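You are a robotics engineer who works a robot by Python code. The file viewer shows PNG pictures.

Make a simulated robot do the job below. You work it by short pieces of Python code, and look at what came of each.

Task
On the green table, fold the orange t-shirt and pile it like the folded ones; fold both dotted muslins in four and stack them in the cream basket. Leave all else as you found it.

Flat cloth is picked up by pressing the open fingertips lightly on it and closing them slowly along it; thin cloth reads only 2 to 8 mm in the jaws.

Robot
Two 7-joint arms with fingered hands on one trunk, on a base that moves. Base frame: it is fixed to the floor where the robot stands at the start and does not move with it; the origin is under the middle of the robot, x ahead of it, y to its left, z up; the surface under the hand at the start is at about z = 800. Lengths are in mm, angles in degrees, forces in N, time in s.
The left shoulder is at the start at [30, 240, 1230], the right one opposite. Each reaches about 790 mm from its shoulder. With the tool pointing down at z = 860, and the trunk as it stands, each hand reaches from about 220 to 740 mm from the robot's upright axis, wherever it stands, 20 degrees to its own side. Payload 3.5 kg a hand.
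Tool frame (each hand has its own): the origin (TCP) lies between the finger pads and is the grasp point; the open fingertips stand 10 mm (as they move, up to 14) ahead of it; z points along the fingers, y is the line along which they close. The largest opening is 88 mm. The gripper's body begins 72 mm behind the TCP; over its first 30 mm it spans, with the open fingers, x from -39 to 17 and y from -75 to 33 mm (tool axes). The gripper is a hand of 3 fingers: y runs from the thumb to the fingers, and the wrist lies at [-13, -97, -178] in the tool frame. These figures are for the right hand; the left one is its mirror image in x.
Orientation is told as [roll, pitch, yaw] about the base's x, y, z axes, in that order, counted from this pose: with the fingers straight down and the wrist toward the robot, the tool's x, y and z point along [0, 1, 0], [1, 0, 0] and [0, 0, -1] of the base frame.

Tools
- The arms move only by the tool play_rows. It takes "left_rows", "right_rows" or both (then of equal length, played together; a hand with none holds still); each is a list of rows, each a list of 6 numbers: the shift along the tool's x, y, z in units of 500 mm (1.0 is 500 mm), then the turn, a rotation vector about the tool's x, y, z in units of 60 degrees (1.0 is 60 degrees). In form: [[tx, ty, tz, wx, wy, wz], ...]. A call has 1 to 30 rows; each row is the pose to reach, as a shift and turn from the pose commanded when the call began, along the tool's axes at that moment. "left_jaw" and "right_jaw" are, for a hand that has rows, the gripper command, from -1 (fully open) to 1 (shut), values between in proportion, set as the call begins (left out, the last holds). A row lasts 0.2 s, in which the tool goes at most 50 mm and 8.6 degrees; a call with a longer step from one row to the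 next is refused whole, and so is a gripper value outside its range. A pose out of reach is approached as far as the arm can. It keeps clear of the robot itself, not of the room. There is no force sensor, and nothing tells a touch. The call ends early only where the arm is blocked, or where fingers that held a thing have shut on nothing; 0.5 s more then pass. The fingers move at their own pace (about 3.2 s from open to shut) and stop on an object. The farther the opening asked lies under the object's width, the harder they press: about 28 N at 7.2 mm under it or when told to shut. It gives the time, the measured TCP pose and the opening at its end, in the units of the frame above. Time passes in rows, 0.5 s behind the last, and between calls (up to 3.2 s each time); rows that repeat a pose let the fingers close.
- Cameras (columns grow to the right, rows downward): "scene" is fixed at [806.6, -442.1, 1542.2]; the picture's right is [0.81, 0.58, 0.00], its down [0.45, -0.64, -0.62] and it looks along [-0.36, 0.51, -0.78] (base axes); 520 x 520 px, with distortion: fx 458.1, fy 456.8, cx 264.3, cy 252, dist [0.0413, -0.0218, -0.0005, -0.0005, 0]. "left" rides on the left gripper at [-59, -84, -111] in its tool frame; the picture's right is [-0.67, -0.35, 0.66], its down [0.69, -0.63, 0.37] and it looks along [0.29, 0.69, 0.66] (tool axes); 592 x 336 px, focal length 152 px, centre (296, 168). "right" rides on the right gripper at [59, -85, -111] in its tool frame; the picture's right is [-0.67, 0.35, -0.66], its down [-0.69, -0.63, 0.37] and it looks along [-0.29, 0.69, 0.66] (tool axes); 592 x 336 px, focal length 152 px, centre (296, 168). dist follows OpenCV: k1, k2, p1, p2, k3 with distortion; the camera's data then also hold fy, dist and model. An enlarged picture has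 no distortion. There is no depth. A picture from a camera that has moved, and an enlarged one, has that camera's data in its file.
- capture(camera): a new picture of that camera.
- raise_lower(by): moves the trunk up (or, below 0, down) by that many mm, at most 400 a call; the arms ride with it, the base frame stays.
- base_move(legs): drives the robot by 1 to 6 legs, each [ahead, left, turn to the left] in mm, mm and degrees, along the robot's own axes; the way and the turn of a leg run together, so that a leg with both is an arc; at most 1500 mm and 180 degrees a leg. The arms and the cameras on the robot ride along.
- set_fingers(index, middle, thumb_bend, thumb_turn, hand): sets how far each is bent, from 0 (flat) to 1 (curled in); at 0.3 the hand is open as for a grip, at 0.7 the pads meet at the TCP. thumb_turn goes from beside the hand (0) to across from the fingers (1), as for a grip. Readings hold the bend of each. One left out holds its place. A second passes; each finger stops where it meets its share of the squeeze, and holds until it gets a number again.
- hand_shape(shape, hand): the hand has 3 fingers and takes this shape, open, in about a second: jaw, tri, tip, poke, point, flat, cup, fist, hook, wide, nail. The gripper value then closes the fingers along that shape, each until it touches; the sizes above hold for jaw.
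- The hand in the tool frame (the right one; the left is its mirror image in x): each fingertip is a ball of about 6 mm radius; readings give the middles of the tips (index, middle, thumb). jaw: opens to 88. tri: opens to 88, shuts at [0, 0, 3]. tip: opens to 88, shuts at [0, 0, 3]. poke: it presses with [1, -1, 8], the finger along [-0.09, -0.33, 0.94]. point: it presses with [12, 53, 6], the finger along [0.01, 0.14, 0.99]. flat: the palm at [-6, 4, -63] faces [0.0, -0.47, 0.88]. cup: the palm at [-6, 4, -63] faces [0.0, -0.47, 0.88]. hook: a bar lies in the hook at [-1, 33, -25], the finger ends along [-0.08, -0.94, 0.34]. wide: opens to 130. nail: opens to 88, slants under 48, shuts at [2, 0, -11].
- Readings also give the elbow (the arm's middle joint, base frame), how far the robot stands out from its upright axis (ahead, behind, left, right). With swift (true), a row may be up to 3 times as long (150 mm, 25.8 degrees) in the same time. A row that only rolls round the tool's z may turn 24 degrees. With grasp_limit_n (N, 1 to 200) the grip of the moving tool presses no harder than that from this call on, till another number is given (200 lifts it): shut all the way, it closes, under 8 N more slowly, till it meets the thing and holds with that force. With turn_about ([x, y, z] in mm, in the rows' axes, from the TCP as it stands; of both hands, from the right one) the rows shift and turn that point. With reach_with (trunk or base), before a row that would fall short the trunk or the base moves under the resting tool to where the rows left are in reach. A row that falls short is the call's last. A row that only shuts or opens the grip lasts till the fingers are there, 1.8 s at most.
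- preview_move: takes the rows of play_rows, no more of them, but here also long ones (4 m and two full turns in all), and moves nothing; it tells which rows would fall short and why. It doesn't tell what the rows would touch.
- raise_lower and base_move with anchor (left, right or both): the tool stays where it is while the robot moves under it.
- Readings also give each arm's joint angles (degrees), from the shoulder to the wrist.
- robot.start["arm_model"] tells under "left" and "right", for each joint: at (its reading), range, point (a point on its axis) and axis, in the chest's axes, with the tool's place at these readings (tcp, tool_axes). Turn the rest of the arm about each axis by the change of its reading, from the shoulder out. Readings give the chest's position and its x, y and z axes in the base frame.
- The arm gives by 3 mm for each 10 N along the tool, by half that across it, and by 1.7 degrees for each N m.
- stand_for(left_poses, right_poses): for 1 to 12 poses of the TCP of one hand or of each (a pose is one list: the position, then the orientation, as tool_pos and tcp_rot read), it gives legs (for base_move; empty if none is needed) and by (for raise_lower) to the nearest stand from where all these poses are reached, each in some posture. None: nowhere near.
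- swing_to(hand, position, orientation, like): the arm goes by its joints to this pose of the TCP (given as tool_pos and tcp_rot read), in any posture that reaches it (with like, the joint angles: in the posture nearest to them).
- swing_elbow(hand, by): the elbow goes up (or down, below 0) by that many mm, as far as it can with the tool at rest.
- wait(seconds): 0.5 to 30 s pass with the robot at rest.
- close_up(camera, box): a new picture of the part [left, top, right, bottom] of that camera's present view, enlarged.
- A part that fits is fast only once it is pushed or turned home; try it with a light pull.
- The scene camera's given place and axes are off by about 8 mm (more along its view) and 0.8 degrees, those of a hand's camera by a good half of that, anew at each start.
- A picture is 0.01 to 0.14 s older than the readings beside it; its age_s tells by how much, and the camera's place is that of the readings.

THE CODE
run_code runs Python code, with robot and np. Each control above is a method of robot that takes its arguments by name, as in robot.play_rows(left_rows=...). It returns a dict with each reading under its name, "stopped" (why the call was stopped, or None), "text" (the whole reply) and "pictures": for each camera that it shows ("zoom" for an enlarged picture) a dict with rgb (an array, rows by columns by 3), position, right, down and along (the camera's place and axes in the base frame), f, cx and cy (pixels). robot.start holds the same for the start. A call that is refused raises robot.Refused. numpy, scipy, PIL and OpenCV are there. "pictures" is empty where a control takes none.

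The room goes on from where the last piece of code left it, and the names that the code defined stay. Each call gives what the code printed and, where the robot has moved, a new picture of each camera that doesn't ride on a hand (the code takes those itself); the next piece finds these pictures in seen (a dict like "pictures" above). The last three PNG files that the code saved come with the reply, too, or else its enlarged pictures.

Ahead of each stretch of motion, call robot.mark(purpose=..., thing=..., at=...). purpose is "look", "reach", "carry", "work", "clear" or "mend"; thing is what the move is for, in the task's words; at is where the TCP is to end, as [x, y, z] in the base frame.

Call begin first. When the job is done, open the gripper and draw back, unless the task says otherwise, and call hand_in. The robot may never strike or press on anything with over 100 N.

Request:
begin()

```text
The code runs in /workdir/runs/start0.
t: 0.0
left_tool_pos: [394.5, 277.7, 944.3]
left_tcp_rot: [-0.1, 0.1, 0.0]
left_opening: 87.8
left_shape: jaw
left_bend: [0.3, 0.3, 0.3, 0.97]
left_fingertips: [[-5.4, 48.7, 2.3], [9.7, 50.4, 2.8], [-0.8, -50.8, 1.1]]
left_joint angles: [6.0, 25.0, 0.6, 132.2, 58.9, -116.8, 56.5]
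left_elbow: [74.0, 366.0, 959.0]
right_tool_pos: [452.3, -116.4, 983.5]
right_tcp_rot: [-0.1, 0.1, 0.0]
right_opening: 87.6
right_shape: jaw
right_bend: [0.3, 0.3, 0.3, 0.97]
right_fingertips: [[5.3, 48.8, 2.1], [-9.1, 49.7, 3.0], [-0.1, -50.3, 0.6]]
right_joint angles: [24.4, -7.0, -9.8, 120.2, 35.0, -132.0, 58.8]
right_elbow: [159.0, -188.0, 960.0]
trunk travel left (down, up): [-307.0, 147.0]
robot x, y, heading: [-1.6, 1.8, 0.2]
stands out: [520.0, 230.0, 430.0, 300.0]
chest position: [-10.1, 1.0, 1231.7]
chest axes: [[0.9981, 0.0, -0.0608], [0.0, 1.0, -0.0008], [0.0608, 0.0008, 0.9981]]
at 0 s; pictures: scene
```

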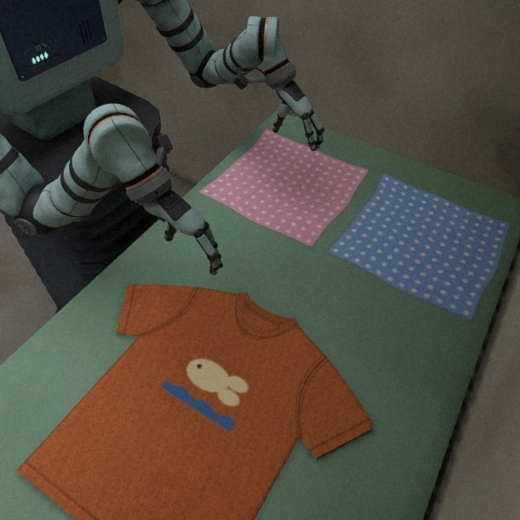

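```python
from PIL import Image
import json
print(robot.start.keys())
for k,v in robot.start.items():
    if k not in('pictures','text'): print(k,v)
def save(p,name,scale=1):
    im=Image.fromarray(p['rgb'])
    if scale!=1: im=im.resize((int(im.width*scale),int(im.height*scale)),Image.LANCZOS)
    im.save(name)
S0=robot.start['pictures']['scene']
print({k:v for k,v in S0.items() if k!='rgb'})
L=robot.capture(camera='left')['pictures']['left']; R=robot.capture(camera='right')['pictures']['right']
print({k:v for k,v in L.items() if k!='rgb'})
print({k:v for k,v in R.items() if k!='rgb'})
save(L,'L.png',2);save(R,'R.png',2);save(S0,'S.png',2)
```

```text
dict_keys(['stopped', 'text', 't', 'left_tool_pos', 'left_tcp_rot', 'left_opening', 'left_shape', 'left_bend', 'left_fingertips', 'left_joint angles', 'left_elbow', 'right_tool_pos', 'right_tcp_rot', 'right_opening', 'right_shape', 'right_bend', 'right_fingertips', 'right_joint angles', 'right_elbow', 'trunk travel left (down, up)', 'robot x, y, heading', 'stands out', 'chest position', 'chest axes', 'pictures', 'arm_model'])
stopped None
t 0.0
left_tool_pos [394.5, 277.7, 944.3]
left_tcp_rot [-0.1, 0.1, 0.0]
left_opening 87.8
left_shape jaw
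left_bend [0.3, 0.3, 0.3, 0.97]
left_fingertips [[-5.4, 48.7, 2.3], [9.7, 50.4, 2.8], [-0.8, -50.8, 1.1]]
left_joint angles [6.0, 25.0, 0.6, 132.2, 58.9, -116.8, 56.5]
left_elbow [74.0, 366.0, 959.0]
right_tool_pos [452.3, -116.4, 983.5]
right_tcp_rot [-0.1, 0.1, 0.0]
right_opening 87.6
right_shape jaw
right_bend [0.3, 0.3, 0.3, 0.97]
right_fingertips [[5.3, 48.8, 2.1], [-9.1, 49.7, 3.0], [-0.1, -50.3, 0.6]]
right_joint angles [24.4, -7.0, -9.8, 120.2, 35.0, -132.0, 58.8]
right_elbow [159.0, -188.0, 960.0]
trunk travel left (down, up) [-307.0, 147.0]
robot x, y, heading [-1.6, 1.8, 0.2]
stands out [520.0, 230.0, 430.0, 300.0]
chest position [-10.1, 1.0, 1231.7]
chest axes [[0.9981, 0.0, -0.0608], [0.0, 1.0, -0.0008], [0.0608, 0.0008, 0.9981]]
arm_model {'left': {'at': [6.01, 24.96, 0.65, 132.22, 58.89, -116.81, 56.54], 'range': [[-66.0, 170.0], [-23.0, 147.0], [-147.0, 147.0], [2.0, 144.0], [-164.0, 164.0], [-164.0, 164.0], [-172.0, 172.0]], 'point': [[38.0, 172.0, 1.2], [40.0, 239.4, 1.4], [49.5, 277.4, -80.0], [100.4, 365.6, -266.8], [182.8, 346.9, -221.5], [312.2, 288.9, -88.5], [347.9, 288.9, -130.3]], 'axis': [[0.0005, -0.9551, -0.2963], [0.9943, -0.031, 0.1015], [-0.1051, -0.421, 0.9009], [0.0261, -0.9068, -0.4207], [-0.6656, 0.2982, -0.6841], [-0.8742, -0.4774, -0.0887], [-0.6494, 0.0001, 0.7605]], 'slides': [False, False, False, False, False, False, False], 'tcp': [419.8, 276.2, -260.1], 'tool_axes': [[0.0, 1.0, -0.0001], [0.9981, 0.0, 0.0609], [0.0609, -0.0001, -0.9981]]}, 'right': {'at': [24.39, -6.98, -9.84, 120.16, 34.96, -131.98, 58.77], 'range': [[-66.0, 170.0], [-23.0, 147.0], [-147.0, 147.0], [2.0, 144.0], [-164.0, 164.0], [-164.0, 164.0], [-172.0, 172.0]], 'point': [[38.0, -174.0, 1.0], [46.2, -240.8, 2.6], [80.4, -227.6, -80.0], [185.1, -188.5, -260.9],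 [258.4, -164.6, -203.8], [367.4, -130.5, -46.5], [403.1, -130.6, -88.3]], 'axis': [[-0.0004, -0.9556, 0.2948], [-0.9101, -0.1218, -0.396], [0.3782, 0.1463, -0.9141], [0.3223, -0.9465, -0.0181], [0.5604, 0.1754, 0.8095], [0.8876, -0.4495, 0.1009], [0.6497, -0.0004, -0.7602]], 'slides': [False, False, False, False, False, False, False], 'tcp': [475.0, -117.9, -218.0], 'tool_axes': [[0.0007, 1.0, 0.0001], [0.9981, -0.0007, 0.0614], [0.0614, 0.0, -0.9981]]}}
{'position': array([ 806.6, -442.1, 1542.2]), 'right': array([0.813 , 0.5822, 0.    ]), 'down': array([ 0.4548, -0.6351, -0.6243]), 'along': array([-0.3635,  0.5076, -0.7811]), 'f': 458.1, 'cx': 264.3, 'cy': 252.0, 'fy': 456.8, 'dist': array([ 0.0413, -0.0218, -0.0005, -0.0005,  0.    ]), 'model': 'radial', 'age_s': 0.021}
{'position': array([ 310.9,  219.4, 1055.1]), 'right': array([-0.35  , -0.6713, -0.6534]), 'down': array([-0.6288,  0.6853, -0.3673]), 'along': array([ 0.6944,  0.2822, -0.6619]), 'f': 151.6, 'cx': 296.0, 'cy': 168.0, 'age_s': 0.027}
{'position': array([ 367.8,  -57.9, 1094.8]), 'right': array([ 0.3475, -0.6688,  0.6572]), 'down': array([-0.6311, -0.6853, -0.3636]), 'along': array([ 0.6936, -0.2885, -0.6602]), 'f': 151.6, 'cx': 296.0, 'cy': 168.0, 'age_s': 0.02}
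at 0 s; pictures: L.png, R.png, S.png
```

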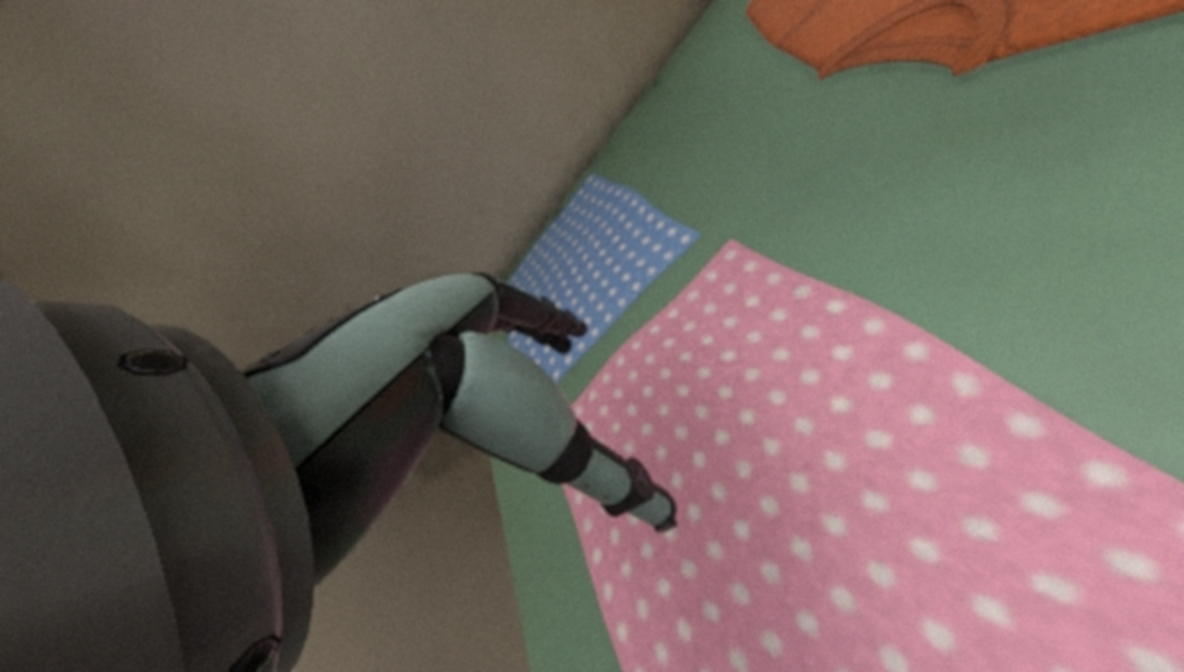

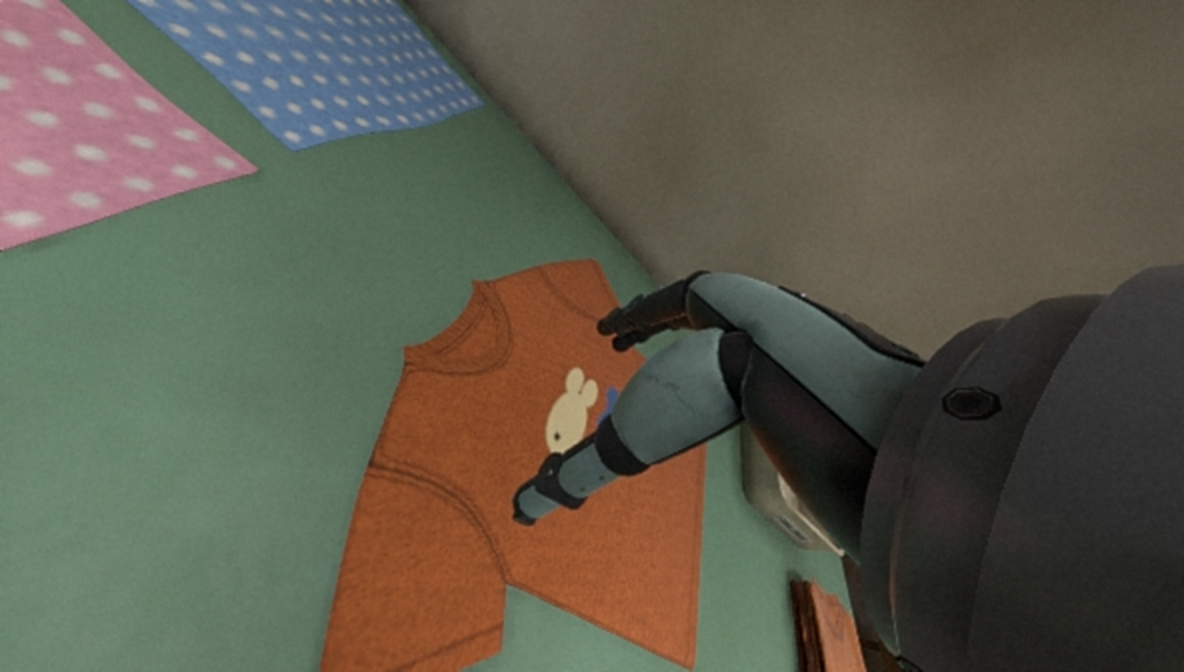

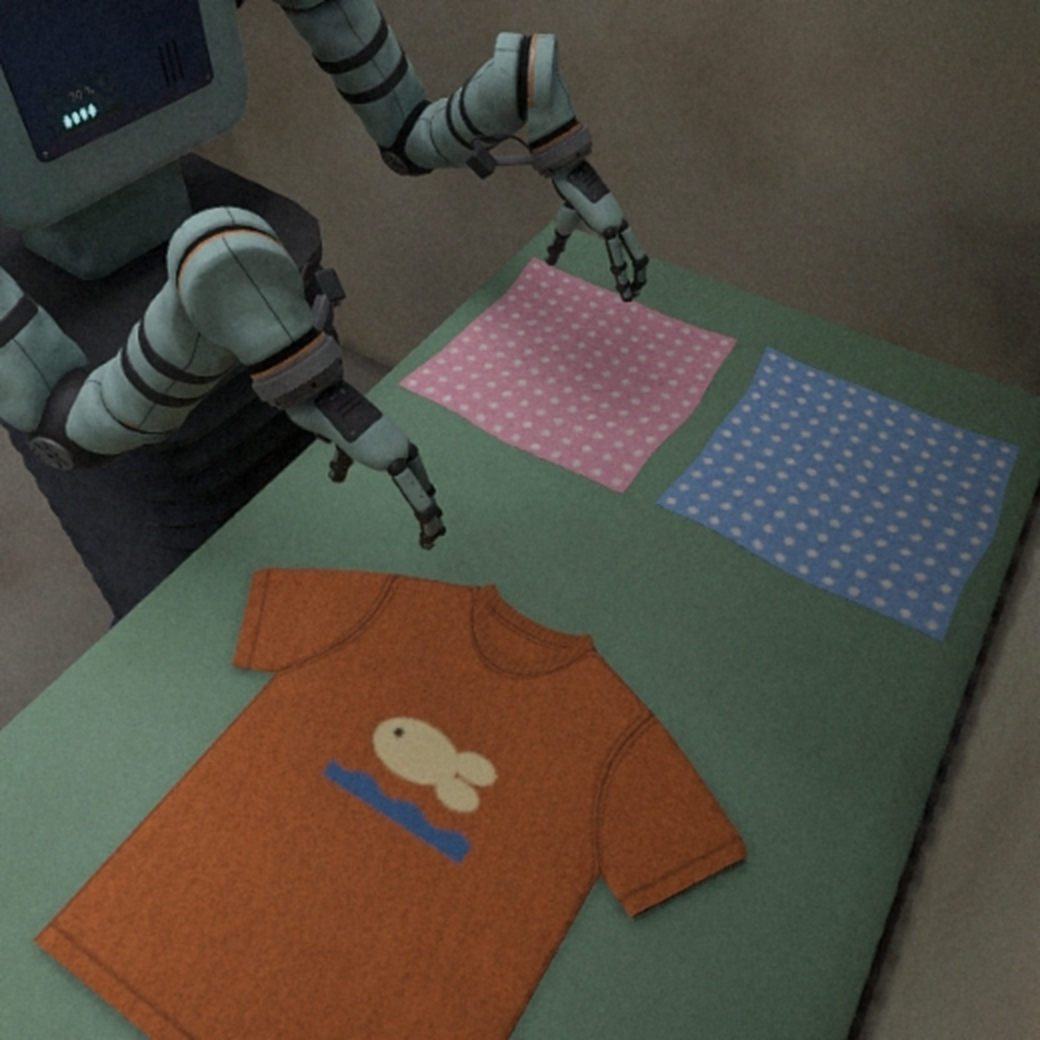

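```python
import cv2
def proj(p,X):
    X=np.atleast_2d(np.asarray(X,float))-p['position']
    x=X@p['right'];y=X@p['down'];z=X@p['along']
    z=np.where(z<1e-3,np.nan,z)
    a=x/z;b=y/z
    if p.get('dist') is not None:
        k1,k2,p1,p2,k3=p['dist'];r2=a*a+b*b
        r2c=np.minimum(r2,1.5)
        k=1+k1*r2c+k2*r2c**2+k3*r2c**3
        a,b=a*k+2*p1*a*b+p2*(r2+2*a*a), b*k+p1*(r2+2*b*b)+2*p2*a*b
    return np.stack([p['f']*a+p['cx'],p.get('fy',p['f'])*b+p['cy']],-1)
def ray(p,u,v):
    if p.get('dist') is not None:
        K=np.array([[p['f'],0,p['cx']],[0,p.get('fy',p['f']),p['cy']],[0,0,1]])
        a,b=cv2.undistortPoints(np.array([[[u,v]]],float),K,np.array(p['dist']))[0,0]
    else:
        a=(u-p['cx'])/p['f'];b=(v-p['cy'])/p['f']
    d=a*p['right']+b*p['down']+p['along']
    return d/np.linalg.norm(d)
def hit(p,u,v,z=800):
    d=ray(p,u,v);return p['position']+d*(z-p['position'][2])/d[2]
def tri(obs):
    A=np.zeros((3,3));b=np.zeros(3)
    for p,u,v in obs:
        d=ray(p,u,v);M=np.eye(3)-np.outer(d,d);A+=M;b+=M@p['position']
    X=np.linalg.solve(A,b)
    return X,[np.linalg.norm(np.cross(X-p['position'],ray(p,u,v))) for p,u,v in obs]
def top(p,xr,yr,z=800,s=1.0,name=None,grid=50,gain=1.0):
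    # top view: up = +x, right = -y
    xs=np.arange(xr[1],xr[0],-1/s);ys=np.arange(yr[1],yr[0],-1/s)
    X,Y=np.meshgrid(xs,ys,indexing='ij')
    uv=proj(p,np.stack([X.ravel(),Y.ravel(),np.full(X.size,z)],-1)).reshape(X.shape+(2,))
    uv=np.nan_to_num(uv,nan=-10).astype(np.float32)
    im=cv2.remap(p['rgb'],uv[...,0],uv[...,1],cv2.INTER_CUBIC)
    im=np.clip(im.astype(float)*gain,0,255).astype(np.uint8).copy()
    if grid:
        ov=im.copy()
        for x in np.arange(np.ceil(xr[0]/grid)*grid,xr[1],grid):
            r=int(round((xr[1]-x)*s));cv2.line(ov,(0,r),(im.shape[1],r),(255,255,255),1)
        for y in np.arange(np.ceil(yr[0]/grid)*grid,yr[1],grid):
            c=int(round((yr[1]-y)*s));cv2.line(ov,(c,0),(c,im.shape[0]),(255,255,255),1)
        im=cv2.addWeighted(im,0.78,ov,0.22,0)
        for x in np.arange(np.ceil(xr[0]/grid)*grid,xr[1],grid):
            r=int(round((xr[1]-x)*s));cv2.putText(im,str(int(x)),(2,r-2),0,0.38,(255,255,0),1)
        for y in np.arange(np.ceil(yr[0]/grid)*grid,yr[1],grid):
            c=int(round((yr[1]-y)*s));cv2.putText(im,str(int(y)),(c+2,11),0,0.35,(255,255,0),1)
    if name: Image.fromarray(im).save(name)
    return im
z=robot.close_up(camera='right',box=[350,190,470,336])['pictures']['zoom']
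print({k:v for k,v in z.items() if k!='rgb'},z['rgb'].shape)
save(z,'z.png')
top(S0,(150,1000),(-700,600),name='T1.png',gain=1.4)
top(R,(150,1000),(-1200,300),s=0.9,name='T2.png',gain=1.4);
```

```text
{'position': array([ 367.8,  -57.9, 1094.8]), 'right': array([ 0.3475, -0.6688,  0.6572]), 'down': array([-0.6311, -0.6853, -0.3636]), 'along': array([ 0.6936, -0.2885, -0.6602]), 'f': 349.0, 'cx': 33.6, 'cy': -50.6, 'age_s': 0.02} (336, 592, 3)
at 0 s; pictures: z.png, T1.png, T2.png
```

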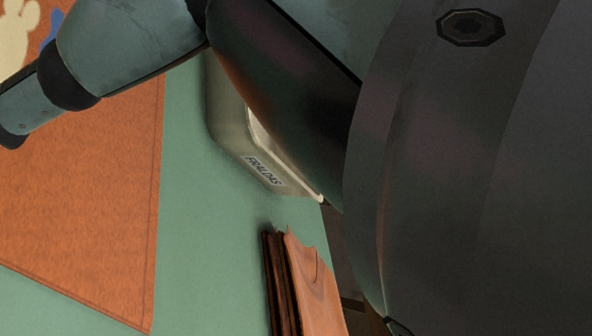

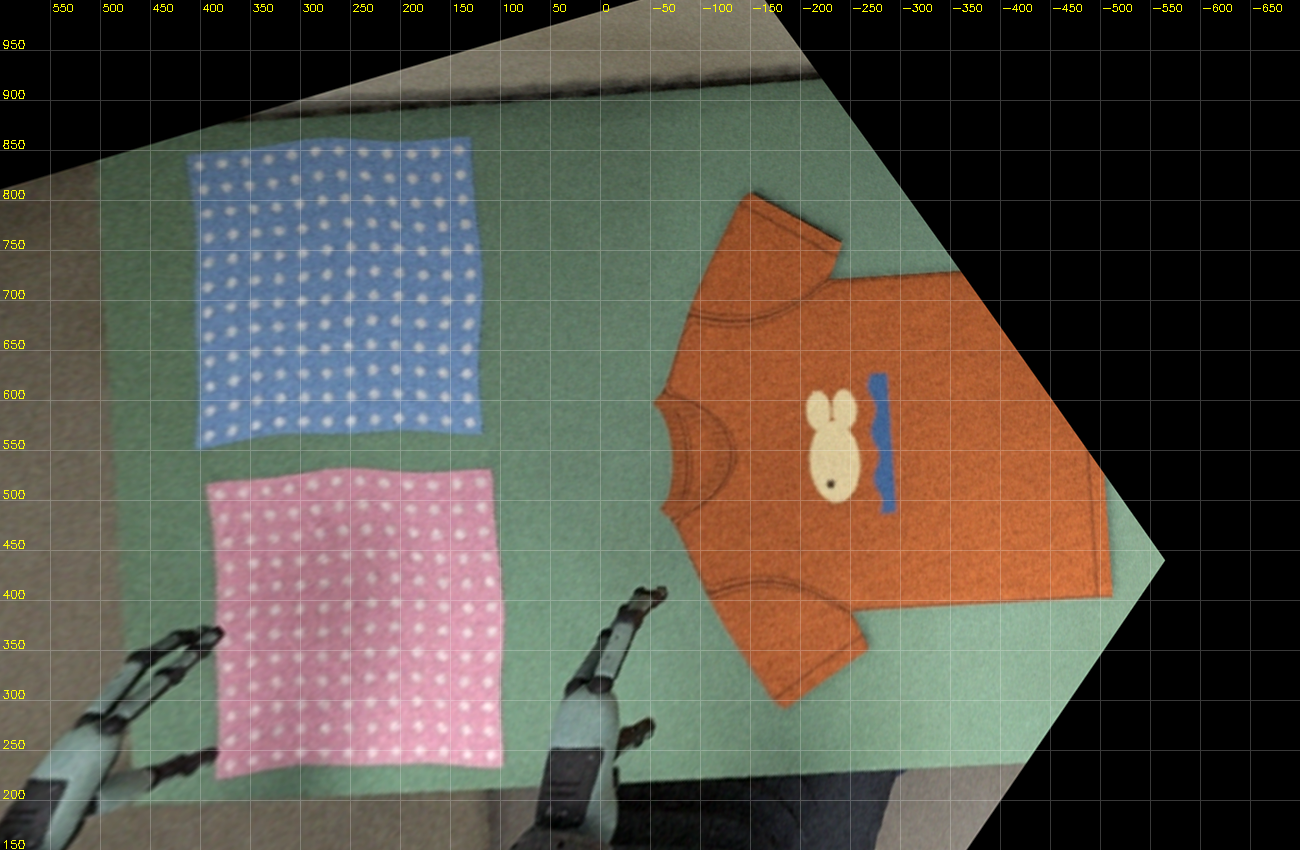

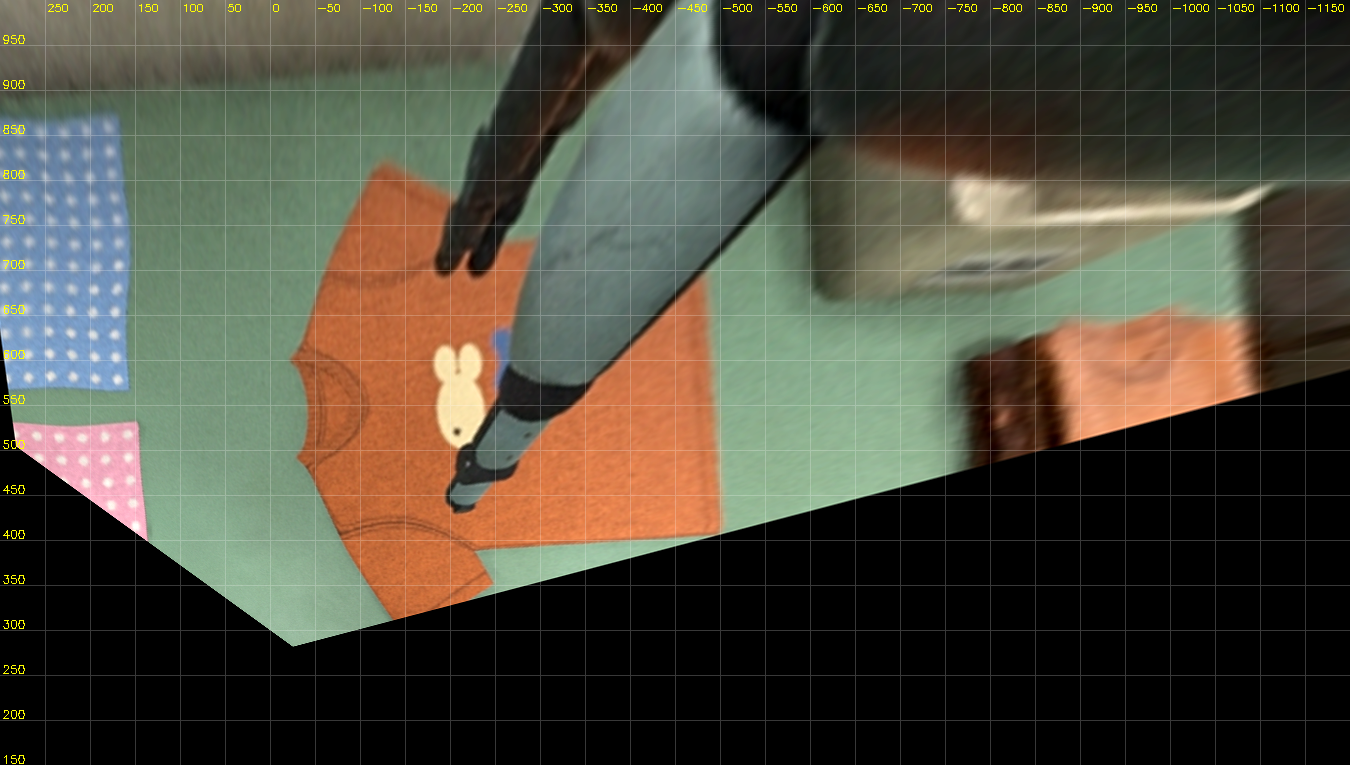

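```python
from scipy.spatial.transform import Rotation as Rot
R0=np.array([[0,1,0],[1,0,0],[0,0,-1.]]).T
def Rm(rpy): return Rot.from_euler('xyz',rpy,degrees=True).as_matrix()@R0
def rpy(M): return Rot.from_matrix(M@R0.T).as_euler('xyz',degrees=True)
def tips(st,h):
    return np.array(st[h+'_tool_pos'])+np.array(st[h+'_fingertips'])@Rm(st[h+'_tcp_rot']).T
st=robot.start
def zoom(cam,box):
    return robot.close_up(camera=cam,box=[int(b) for b in box])['pictures']['zoom']
def markpts(p,X,name,scale=2,gain=1.5):
    im=np.clip(p['rgb']*float(gain),0,255).astype(np.uint8)
    im=cv2.resize(im,None,fx=scale,fy=scale,interpolation=cv2.INTER_CUBIC)
    for u,v in proj(p,X):
        if np.isfinite(u): cv2.circle(im,(int(u*scale+scale/2),int(v*scale+scale/2)),3,(255,0,0),-1)
    Image.fromarray(im).save(name)
zr=zoom('scene',[150,195,240,285]); zl=zoom('scene',[255,80,345,170])
print({k:v for k,v in zr.items() if k!='rgb'},zr['rgb'].shape)
print(proj(zr,tips(st,'right')),proj(zl,tips(st,'left')))
markpts(zr,tips(st,'right'),'a.png');markpts(zl,tips(st,'left'),'b.png')
zh=zoom('right',[230,140,390,280])
print(proj(zh,tips(st,'right')))
markpts(zh,tips(st,'right'),'c.png')
```

```text
{'position': array([ 806.6, -442.1, 1542.2]), 'right': array([0.813 , 0.5822, 0.    ]), 'down': array([ 0.4548, -0.6351, -0.6243]), 'along': array([-0.3635,  0.5076, -0.7811]), 'f': 2639.2, 'cx': 658.0, 'cy': 329.1, 'age_s': 0.021} (520, 520, 3)
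[[453.14139677 332.80760558]
 [422.69338767 370.38366383]
 [166.98360774 182.24855451]] [[385.490638   321.4596776 ]
 [410.74075178 303.43524722]
 [165.73737417 216.64215796]]
[[276.97041719  54.45885714]
 [294.68486695  73.44082961]
 [191.13527463 255.58837817]]
at 0 s; pictures: a.png, b.png, c.png
```

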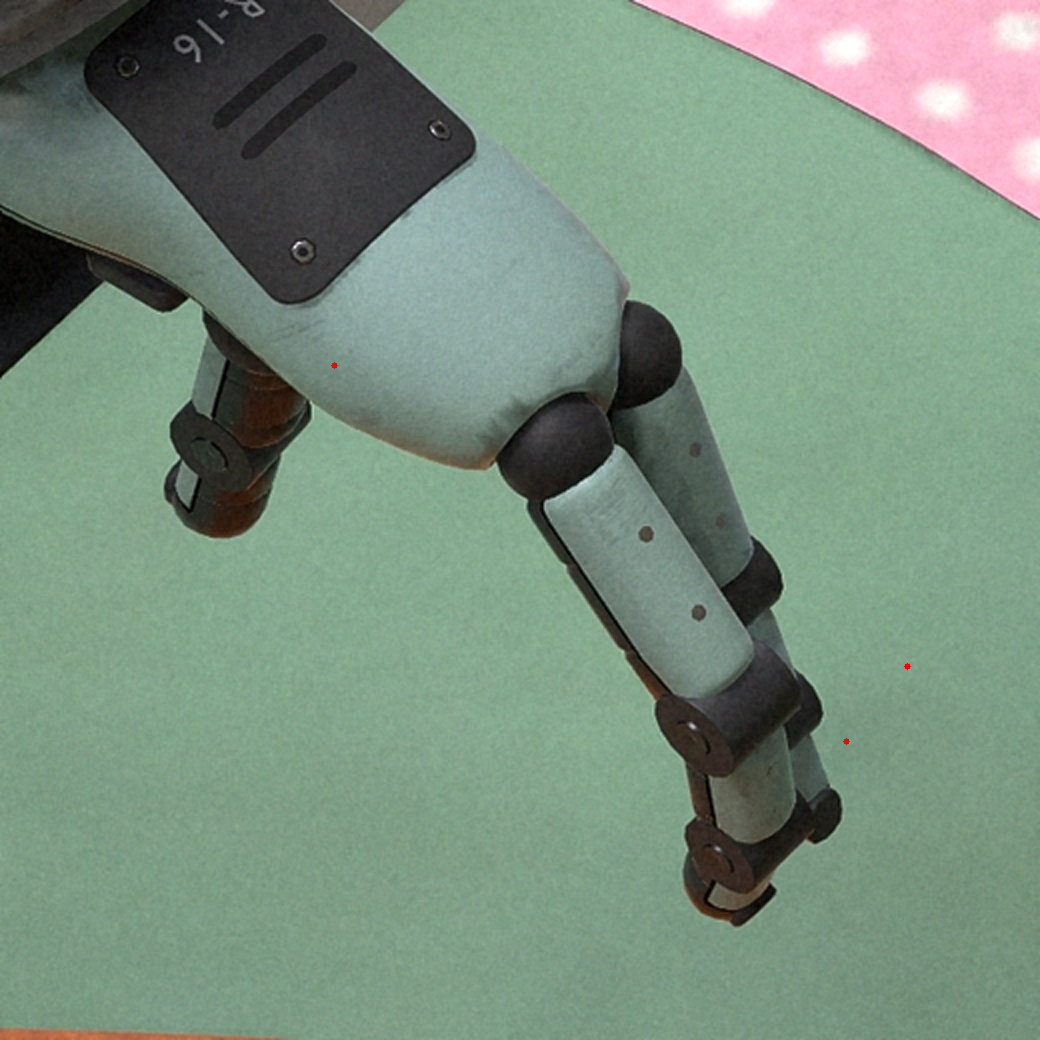

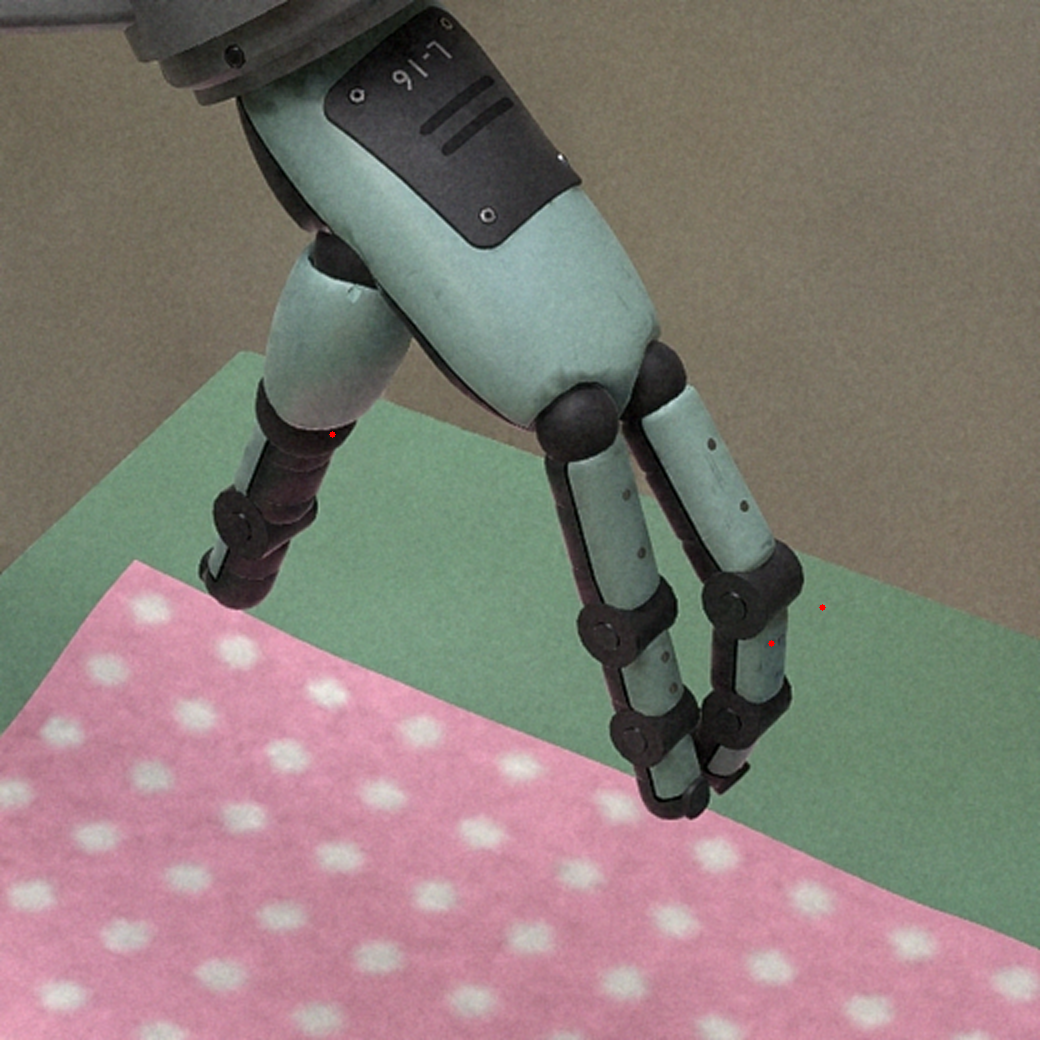

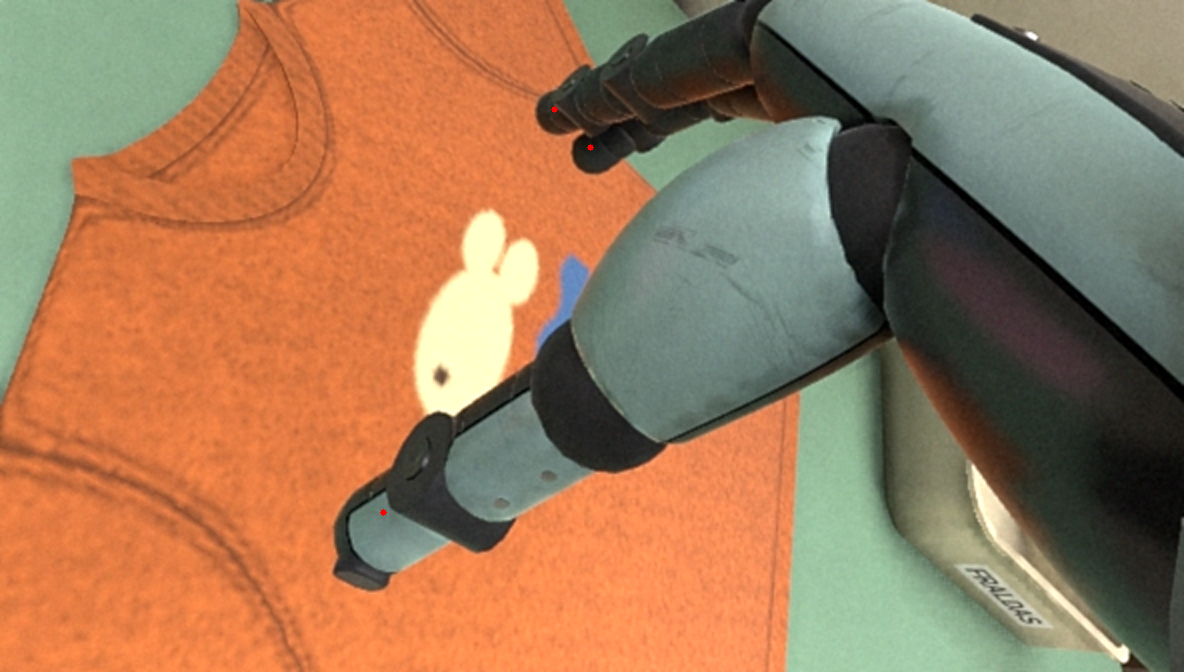

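```python
import time
def tiles(cam,n=None,region=None):
    W,H=(520,520) if cam=='scene' else (592,336)
    if region is None: region=[0,0,W,H]
    if n is None: n=(3,3)
    out=[]
    w=(region[2]-region[0])/n[0];h=(region[3]-region[1])/n[1]
    for i in range(n[0]):
        for j in range(n[1]):
            b=[max(0,region[0]+i*w-3),max(0,region[1]+j*h-3),min(W,region[0]+(i+1)*w+3),min(H,region[1]+(j+1)*h+3)]
            out.append(zoom(cam,b))
    return out
def mosaic(ps,xr,yr,z=800,s=1.0,name=None,grid=50,gain=1.3):
    xs=np.arange(xr[1],xr[0],-1/s);ys=np.arange(yr[1],yr[0],-1/s)
    X,Y=np.meshgrid(xs,ys,indexing='ij')
    P=np.stack([X.ravel(),Y.ravel(),np.full(X.size,z)],-1)
    im=np.zeros(X.shape+(3,),np.uint8);best=np.zeros(X.shape)
    for p in ps:
        uv=np.nan_to_num(proj(p,P).reshape(X.shape+(2,)),nan=-1e4).astype(np.float32)
        h,w=p['rgb'].shape[:2]
        d=np.minimum(np.minimum(uv[...,0],w-1-uv[...,0]),np.minimum(uv[...,1],h-1-uv[...,1]))
        t=cv2.remap(p['rgb'],uv[...,0],uv[...,1],cv2.INTER_LINEAR)
        m=d>best;im[m]=t[m];best[m]=d[m]
    im=np.clip(im*float(gain),0,255).astype(np.uint8)
    if grid: im=addgrid(im,xr,yr,s,grid)
    if name: Image.fromarray(im).save(name)
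    return im
def addgrid(im,xr,yr,s,grid):
    ov=im.copy()
    for x in np.arange(np.ceil(xr[0]/grid)*grid,xr[1],grid):
        r=int(round((xr[1]-x)*s));cv2.line(ov,(0,r),(im.shape[1],r),(255,255,255),1)
    for y in np.arange(np.ceil(yr[0]/grid)*grid,yr[1],grid):
        c=int(round((yr[1]-y)*s));cv2.line(ov,(c,0),(c,im.shape[0]),(255,255,255),1)
    im=cv2.addWeighted(im,0.8,ov,0.2,0)
    for x in np.arange(np.ceil(xr[0]/grid)*grid,xr[1],grid):
        r=int(round((xr[1]-x)*s));cv2.putText(im,str(int(x)),(2,r-2),0,0.4,(255,255,0),1)
    for y in np.arange(np.ceil(yr[0]/grid)*grid,yr[1],grid):
        c=int(round((yr[1]-y)*s));cv2.putText(im,str(int(y)),(c+2,11),0,0.38,(255,255,0),1)
    return im
t=time.time()
TS=tiles('scene',(4,4)); TR=tiles('right',(3,4),[0,0,440,336]); TL=tiles('left',(3,4),[220,0,592,336])
print(time.time()-t)
mosaic(TS,(180,920),(-560,500),s=1.4,name='a.png')
mosaic(TR,(180,920),(-560,500),s=1.4,name='b.png')
mosaic(TL,(180,920),(-560,500),s=1.4,name='c.png');
```

```text
15.70188593864441
at 0 s; pictures: a.png, b.png, c.png
```

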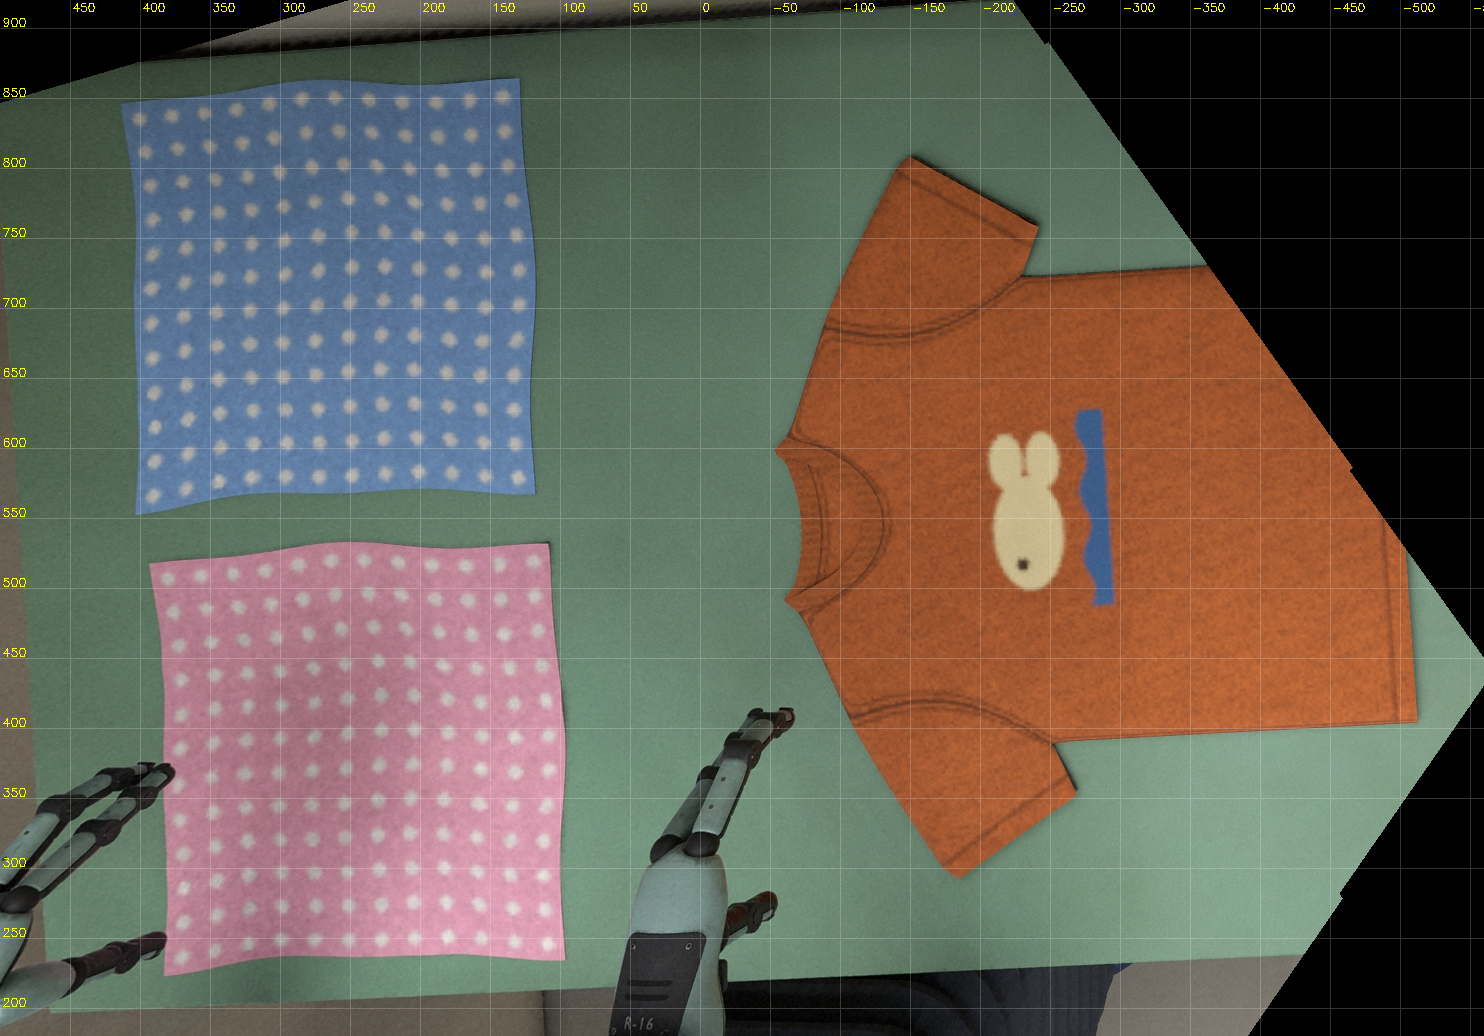

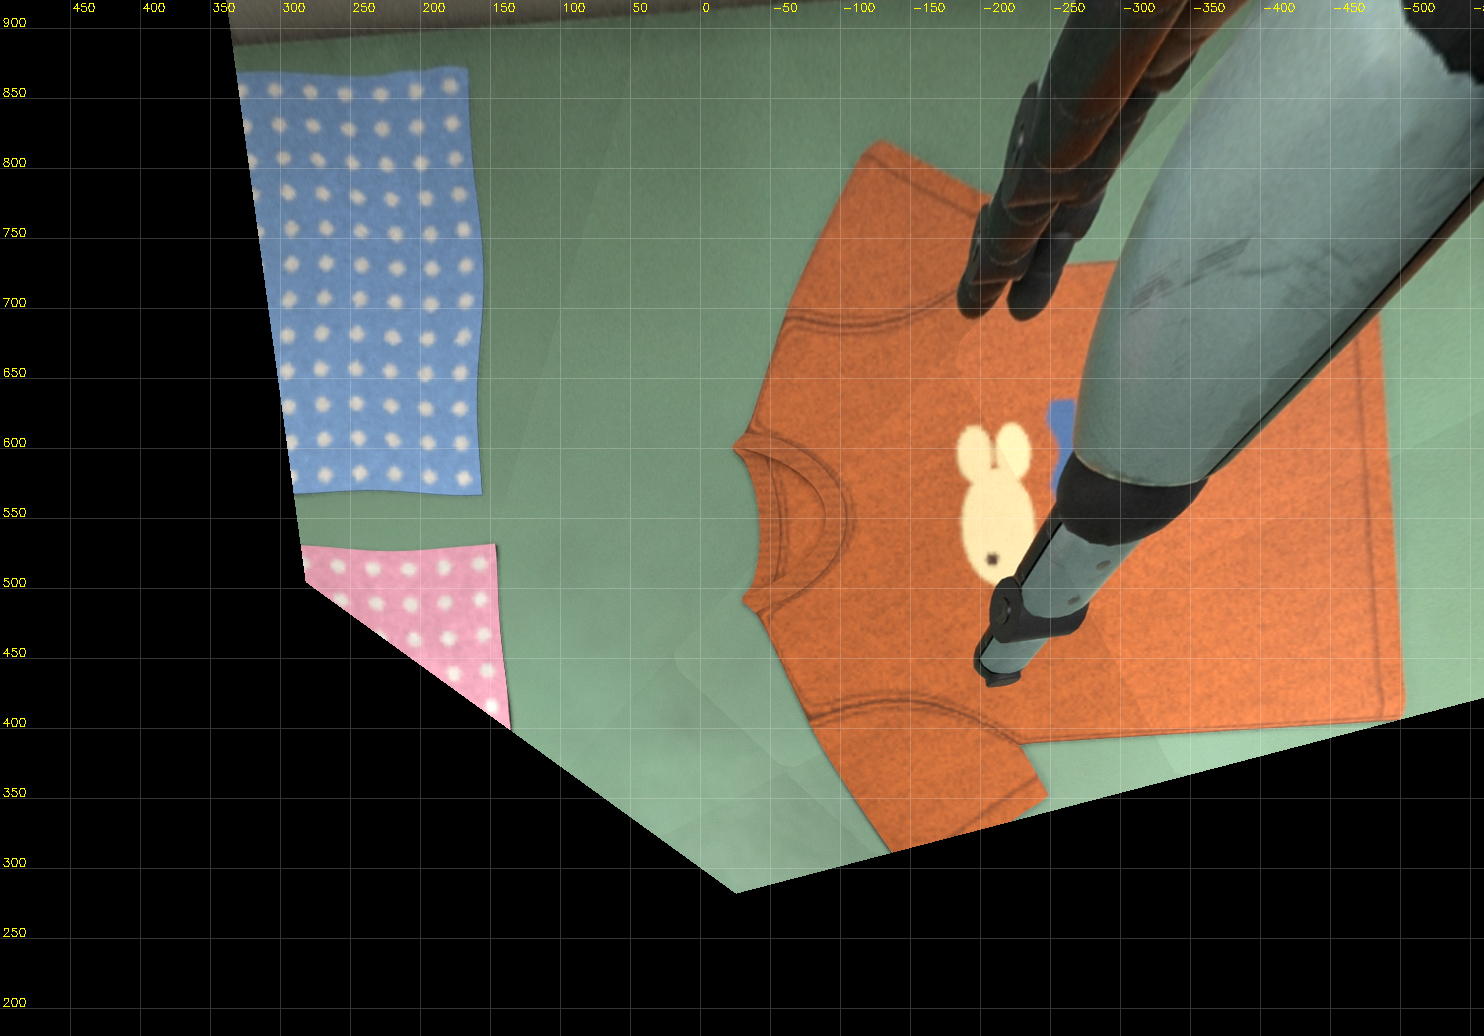

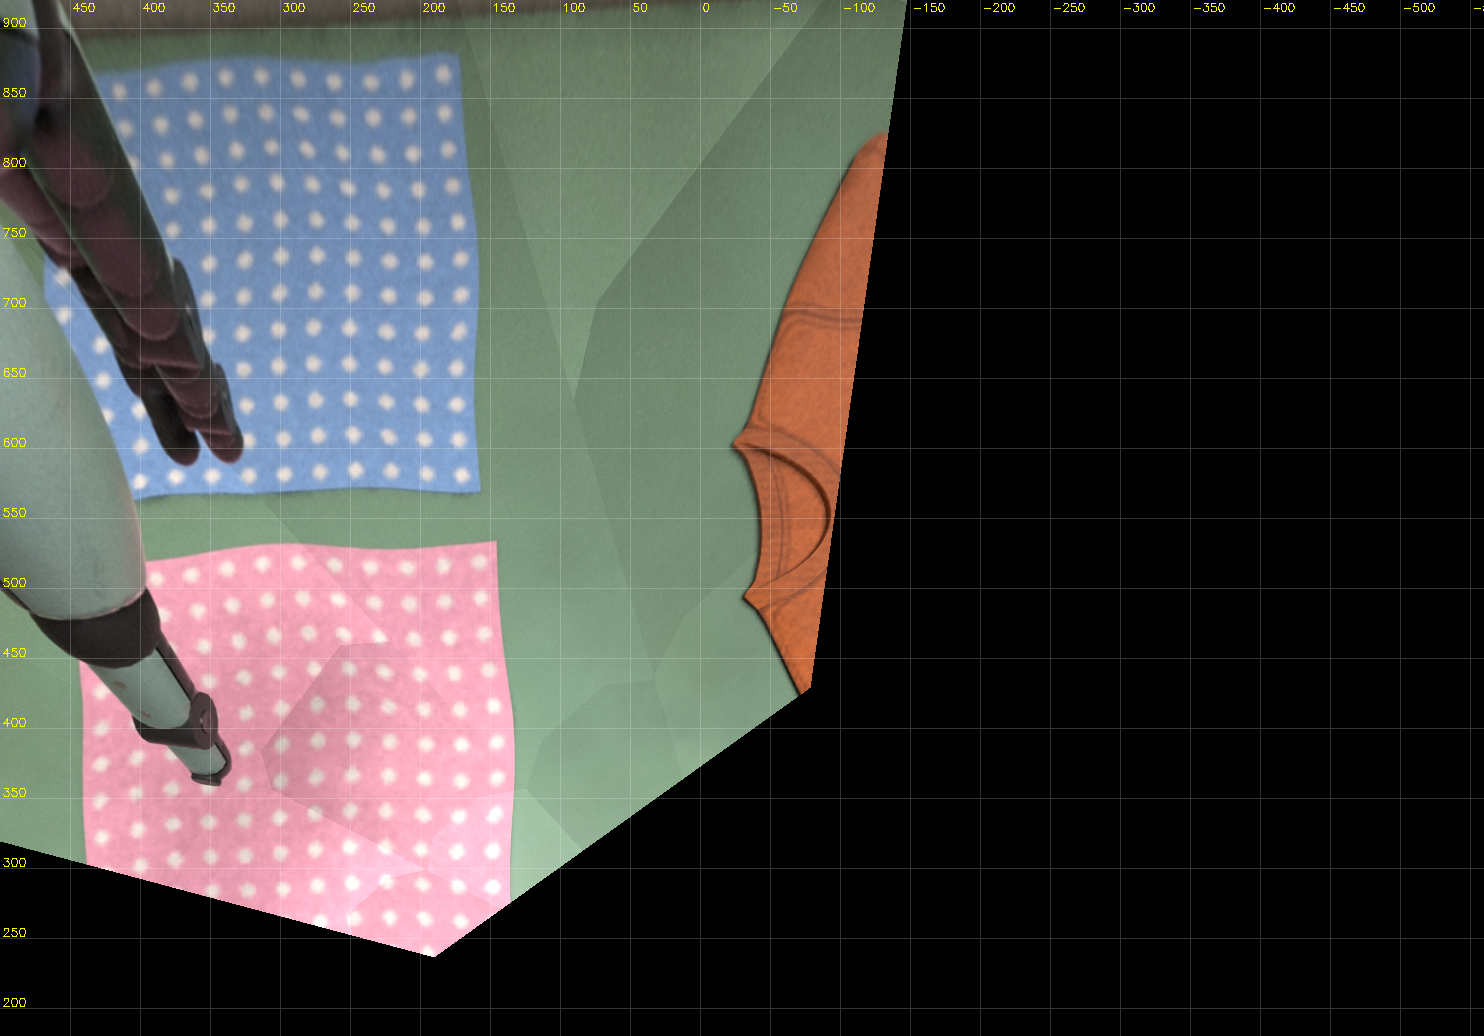

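```python
from scipy.optimize import least_squares
def W(c,r): return np.array([920-r/1.4,500-c/1.4,800.])
pts={ # name: (scene,right,left, height over table)
'pc':((549,543),(496,544),(497,541),1.5),
'bc':((535,494),(482,495),(480,491),1.5),
'b11':((503,97),(450,86),(443,74),1.5),
'b121':((517,478),(462,478),(462,475),1.5),
'b110':((204,113),None,(119,91),1.5),
'cf':((775,451),(733,448),(731,444),4),
'cn':((784,600),(742,600),(743,597),4),
'eye':((1023,565),(992,559),None,5),
'ap':((1054,743),(1021,745),None,3),
'sl':((1077,792),(1049,795),None,4),
'hem':((1417,722),(1404,717),None,3),
'fs':((911,155),(880,140),None,5),
'p11':((535,560),(480,563),(480,561),1.5),
'p16':((364,560),None,(298,562),1.5),
'p110':((233,573),None,(156,578),1.5),
'p101':((544,875),None,(493,887),1.5),
'p812':((180,820),None,(101,837),1.5)}
cams=[S0,R,L]
def corr(p,c):
    # c: shift (3) and rotvec deg (3), both in camera axes
    M=np.stack([p['right'],p['down'],p['along']],1)
    U,_,Vt=np.linalg.svd(M);M=U@Vt
    q=dict(p);q['position']=p['position']+M@c[:3]
    M2=M@Rot.from_rotvec(np.radians(c[3:6])).as_matrix()
    q['right'],q['down'],q['along']=M2.T
    return q
obs=[]
names=list(pts)
for i,n in enumerate(names):
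    for k in range(3):
        if pts[n][k] is not None:
            obs.append((i,k,proj(cams[k],W(*pts[n][k]))[0]))
tr=tips(st,'right');tl=tips(st,'left')
fob=[(0,zr,tr[2],(222,492)),(0,zr,tr[1],(725,880)),(0,zl,tl[2],(240,575)),(0,zl,tl[0],(672,785)),(0,zl,tl[1],(722,760)),(1,zh,tr[0],(558,111)),(1,zh,tr[1],(596,150))]
def res(x):
    cs=x[:18].reshape(3,6);zt=x[18];P=x[19:].reshape(-1,2)
    r=[]
    cc=[corr(cams[k],cs[k]) for k in range(3)]
    for i,k,uv in obs:
        X=np.r_[P[i],zt+pts[names[i]][3]]
        r+=list((proj(cc[k],X)[0]-uv)/(0.5 if k==0 else 0.35))
    for k,p,X,uv in fob:
        r+=list((proj(corr(p,cs[k]),X)[0]-(np.array(uv)-1)/2)/(5 if k==0 else 2))
    r+=list(cs[0]/[8,8,16,.8,.8,.8])+list(cs[1]/[4,4,6,.5,.5,.5])+list(cs[2]/[4,4,6,.5,.5,.5])+[(zt-800)/10]
    return np.array(r)
x0=np.r_[np.zeros(18),800,np.concatenate([W(*pts[n][0])[:2] for n in names])]
sol=least_squares(res,x0)
np.set_printoptions(precision=2,suppress=True,linewidth=160)
print(sol.x[:18].reshape(3,6),sol.x[18],sol.cost)
cov=np.linalg.inv(sol.jac.T@sol.jac);print(np.sqrt(np.diag(cov))[:23])
print(sol.fun)
for n,p in zip(names,sol.x[19:].reshape(-1,2)):print(n,p)
```

```text
[[ 6.95 -3.8  -0.5   1.2   0.72 -0.49]
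 [-0.44  0.84  3.9   0.42 -0.12  0.21]
 [-2.25  0.63  3.77  0.53  0.77 -0.14]] 800.7699739344779 16.699201919529823
[3.27 2.4  4.23 0.17 0.21 0.16 0.94 0.8  1.07 0.17 0.2  0.13 1.43 2.11 1.26 0.2  0.17 0.17 1.63 0.97 1.5  1.07 1.6 ]
[ 0.11  0.92  0.07  0.5  -0.19  1.    0.06  0.51 -0.02 -0.67  0.61 -0.08  0.47  0.38 -0.52  0.44  0.7   0.7  -0.02  0.36  0.04  0.61 -0.44  0.7  -0.06 -0.41
 -0.18 -0.53 -0.18 -1.09  0.37 -1.48  0.43 -0.89 -0.67 -0.46 -0.03 -0.02 -0.33 -0.34  0.5  -0.51  0.57  0.39  0.78 -0.91  0.8   0.41 -0.42 -0.11 -0.09 -0.19
  0.35  0.95 -1.29  0.51 -0.63  0.45 -0.21 -1.12 -0.04 -0.05 -0.11  0.12 -0.19 -0.22  0.04 -0.13  0.04 -0.05 -0.28 -0.39 -0.17 -0.26 -0.92  0.01 -0.13  0.01
  0.58  0.29  0.18  0.13 -0.13  0.19  0.15 -0.37  0.06  0.22  0.19  0.51  0.25 -0.51  0.18  0.05 -0.25 -0.02  0.87 -0.48 -0.03  1.5   0.9  -0.61 -0.11  0.21
  0.65  0.84 -0.23  0.43 -0.56  0.16  0.63  1.06  1.55 -0.27  0.08]
pc [532.08 144.06]
bc [567.37 154.9 ]
b11 [857.04 178.83]
b121 [578.76 168.4 ]
b110 [845.12 404.07]
cf [599.32 -22.54]
cn [491.68 -29.86]
eye [ 519.81 -203.59]
ap [ 391.23 -224.81]
sl [ 356.61 -242.86]
hem [ 410.55 -486.34]
fs [ 813.57 -124.  ]
p11 [518.76 155.56]
p16 [517.63 283.52]
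p110 [506.66 382.38]
p101 [288.39 148.44]
p812 [326.09 422.2 ]
at 0 s; pictures: none, as the robot has not moved
```

```python
CAL={'scene':sol.x[0:6].copy(),'right':sol.x[6:12].copy(),'left':sol.x[12:18].copy()}
ZT=801.
def cap(cam): return corr(robot.capture(camera=cam)['pictures'][cam],CAL[cam])
def zm(cam,box): return corr(zoom(cam,box),CAL[cam])
def til(cam,n=(3,3),region=None): return [corr(p,CAL[cam]) for p in tiles(cam,n,region)]
TSc=[corr(p,CAL['scene']) for p in TS]
zp=zm('right',[365,280,464,336])
im=Image.fromarray(np.clip(zp['rgb']*1.3,0,255).astype(np.uint8)).resize((1184,672),Image.LANCZOS);im.save('a.png')
mosaic(TSc,(180,920),(-560,540),z=803,s=1.35,name='b.png');
```

```text
at 0 s; pictures: a.png, b.png
```

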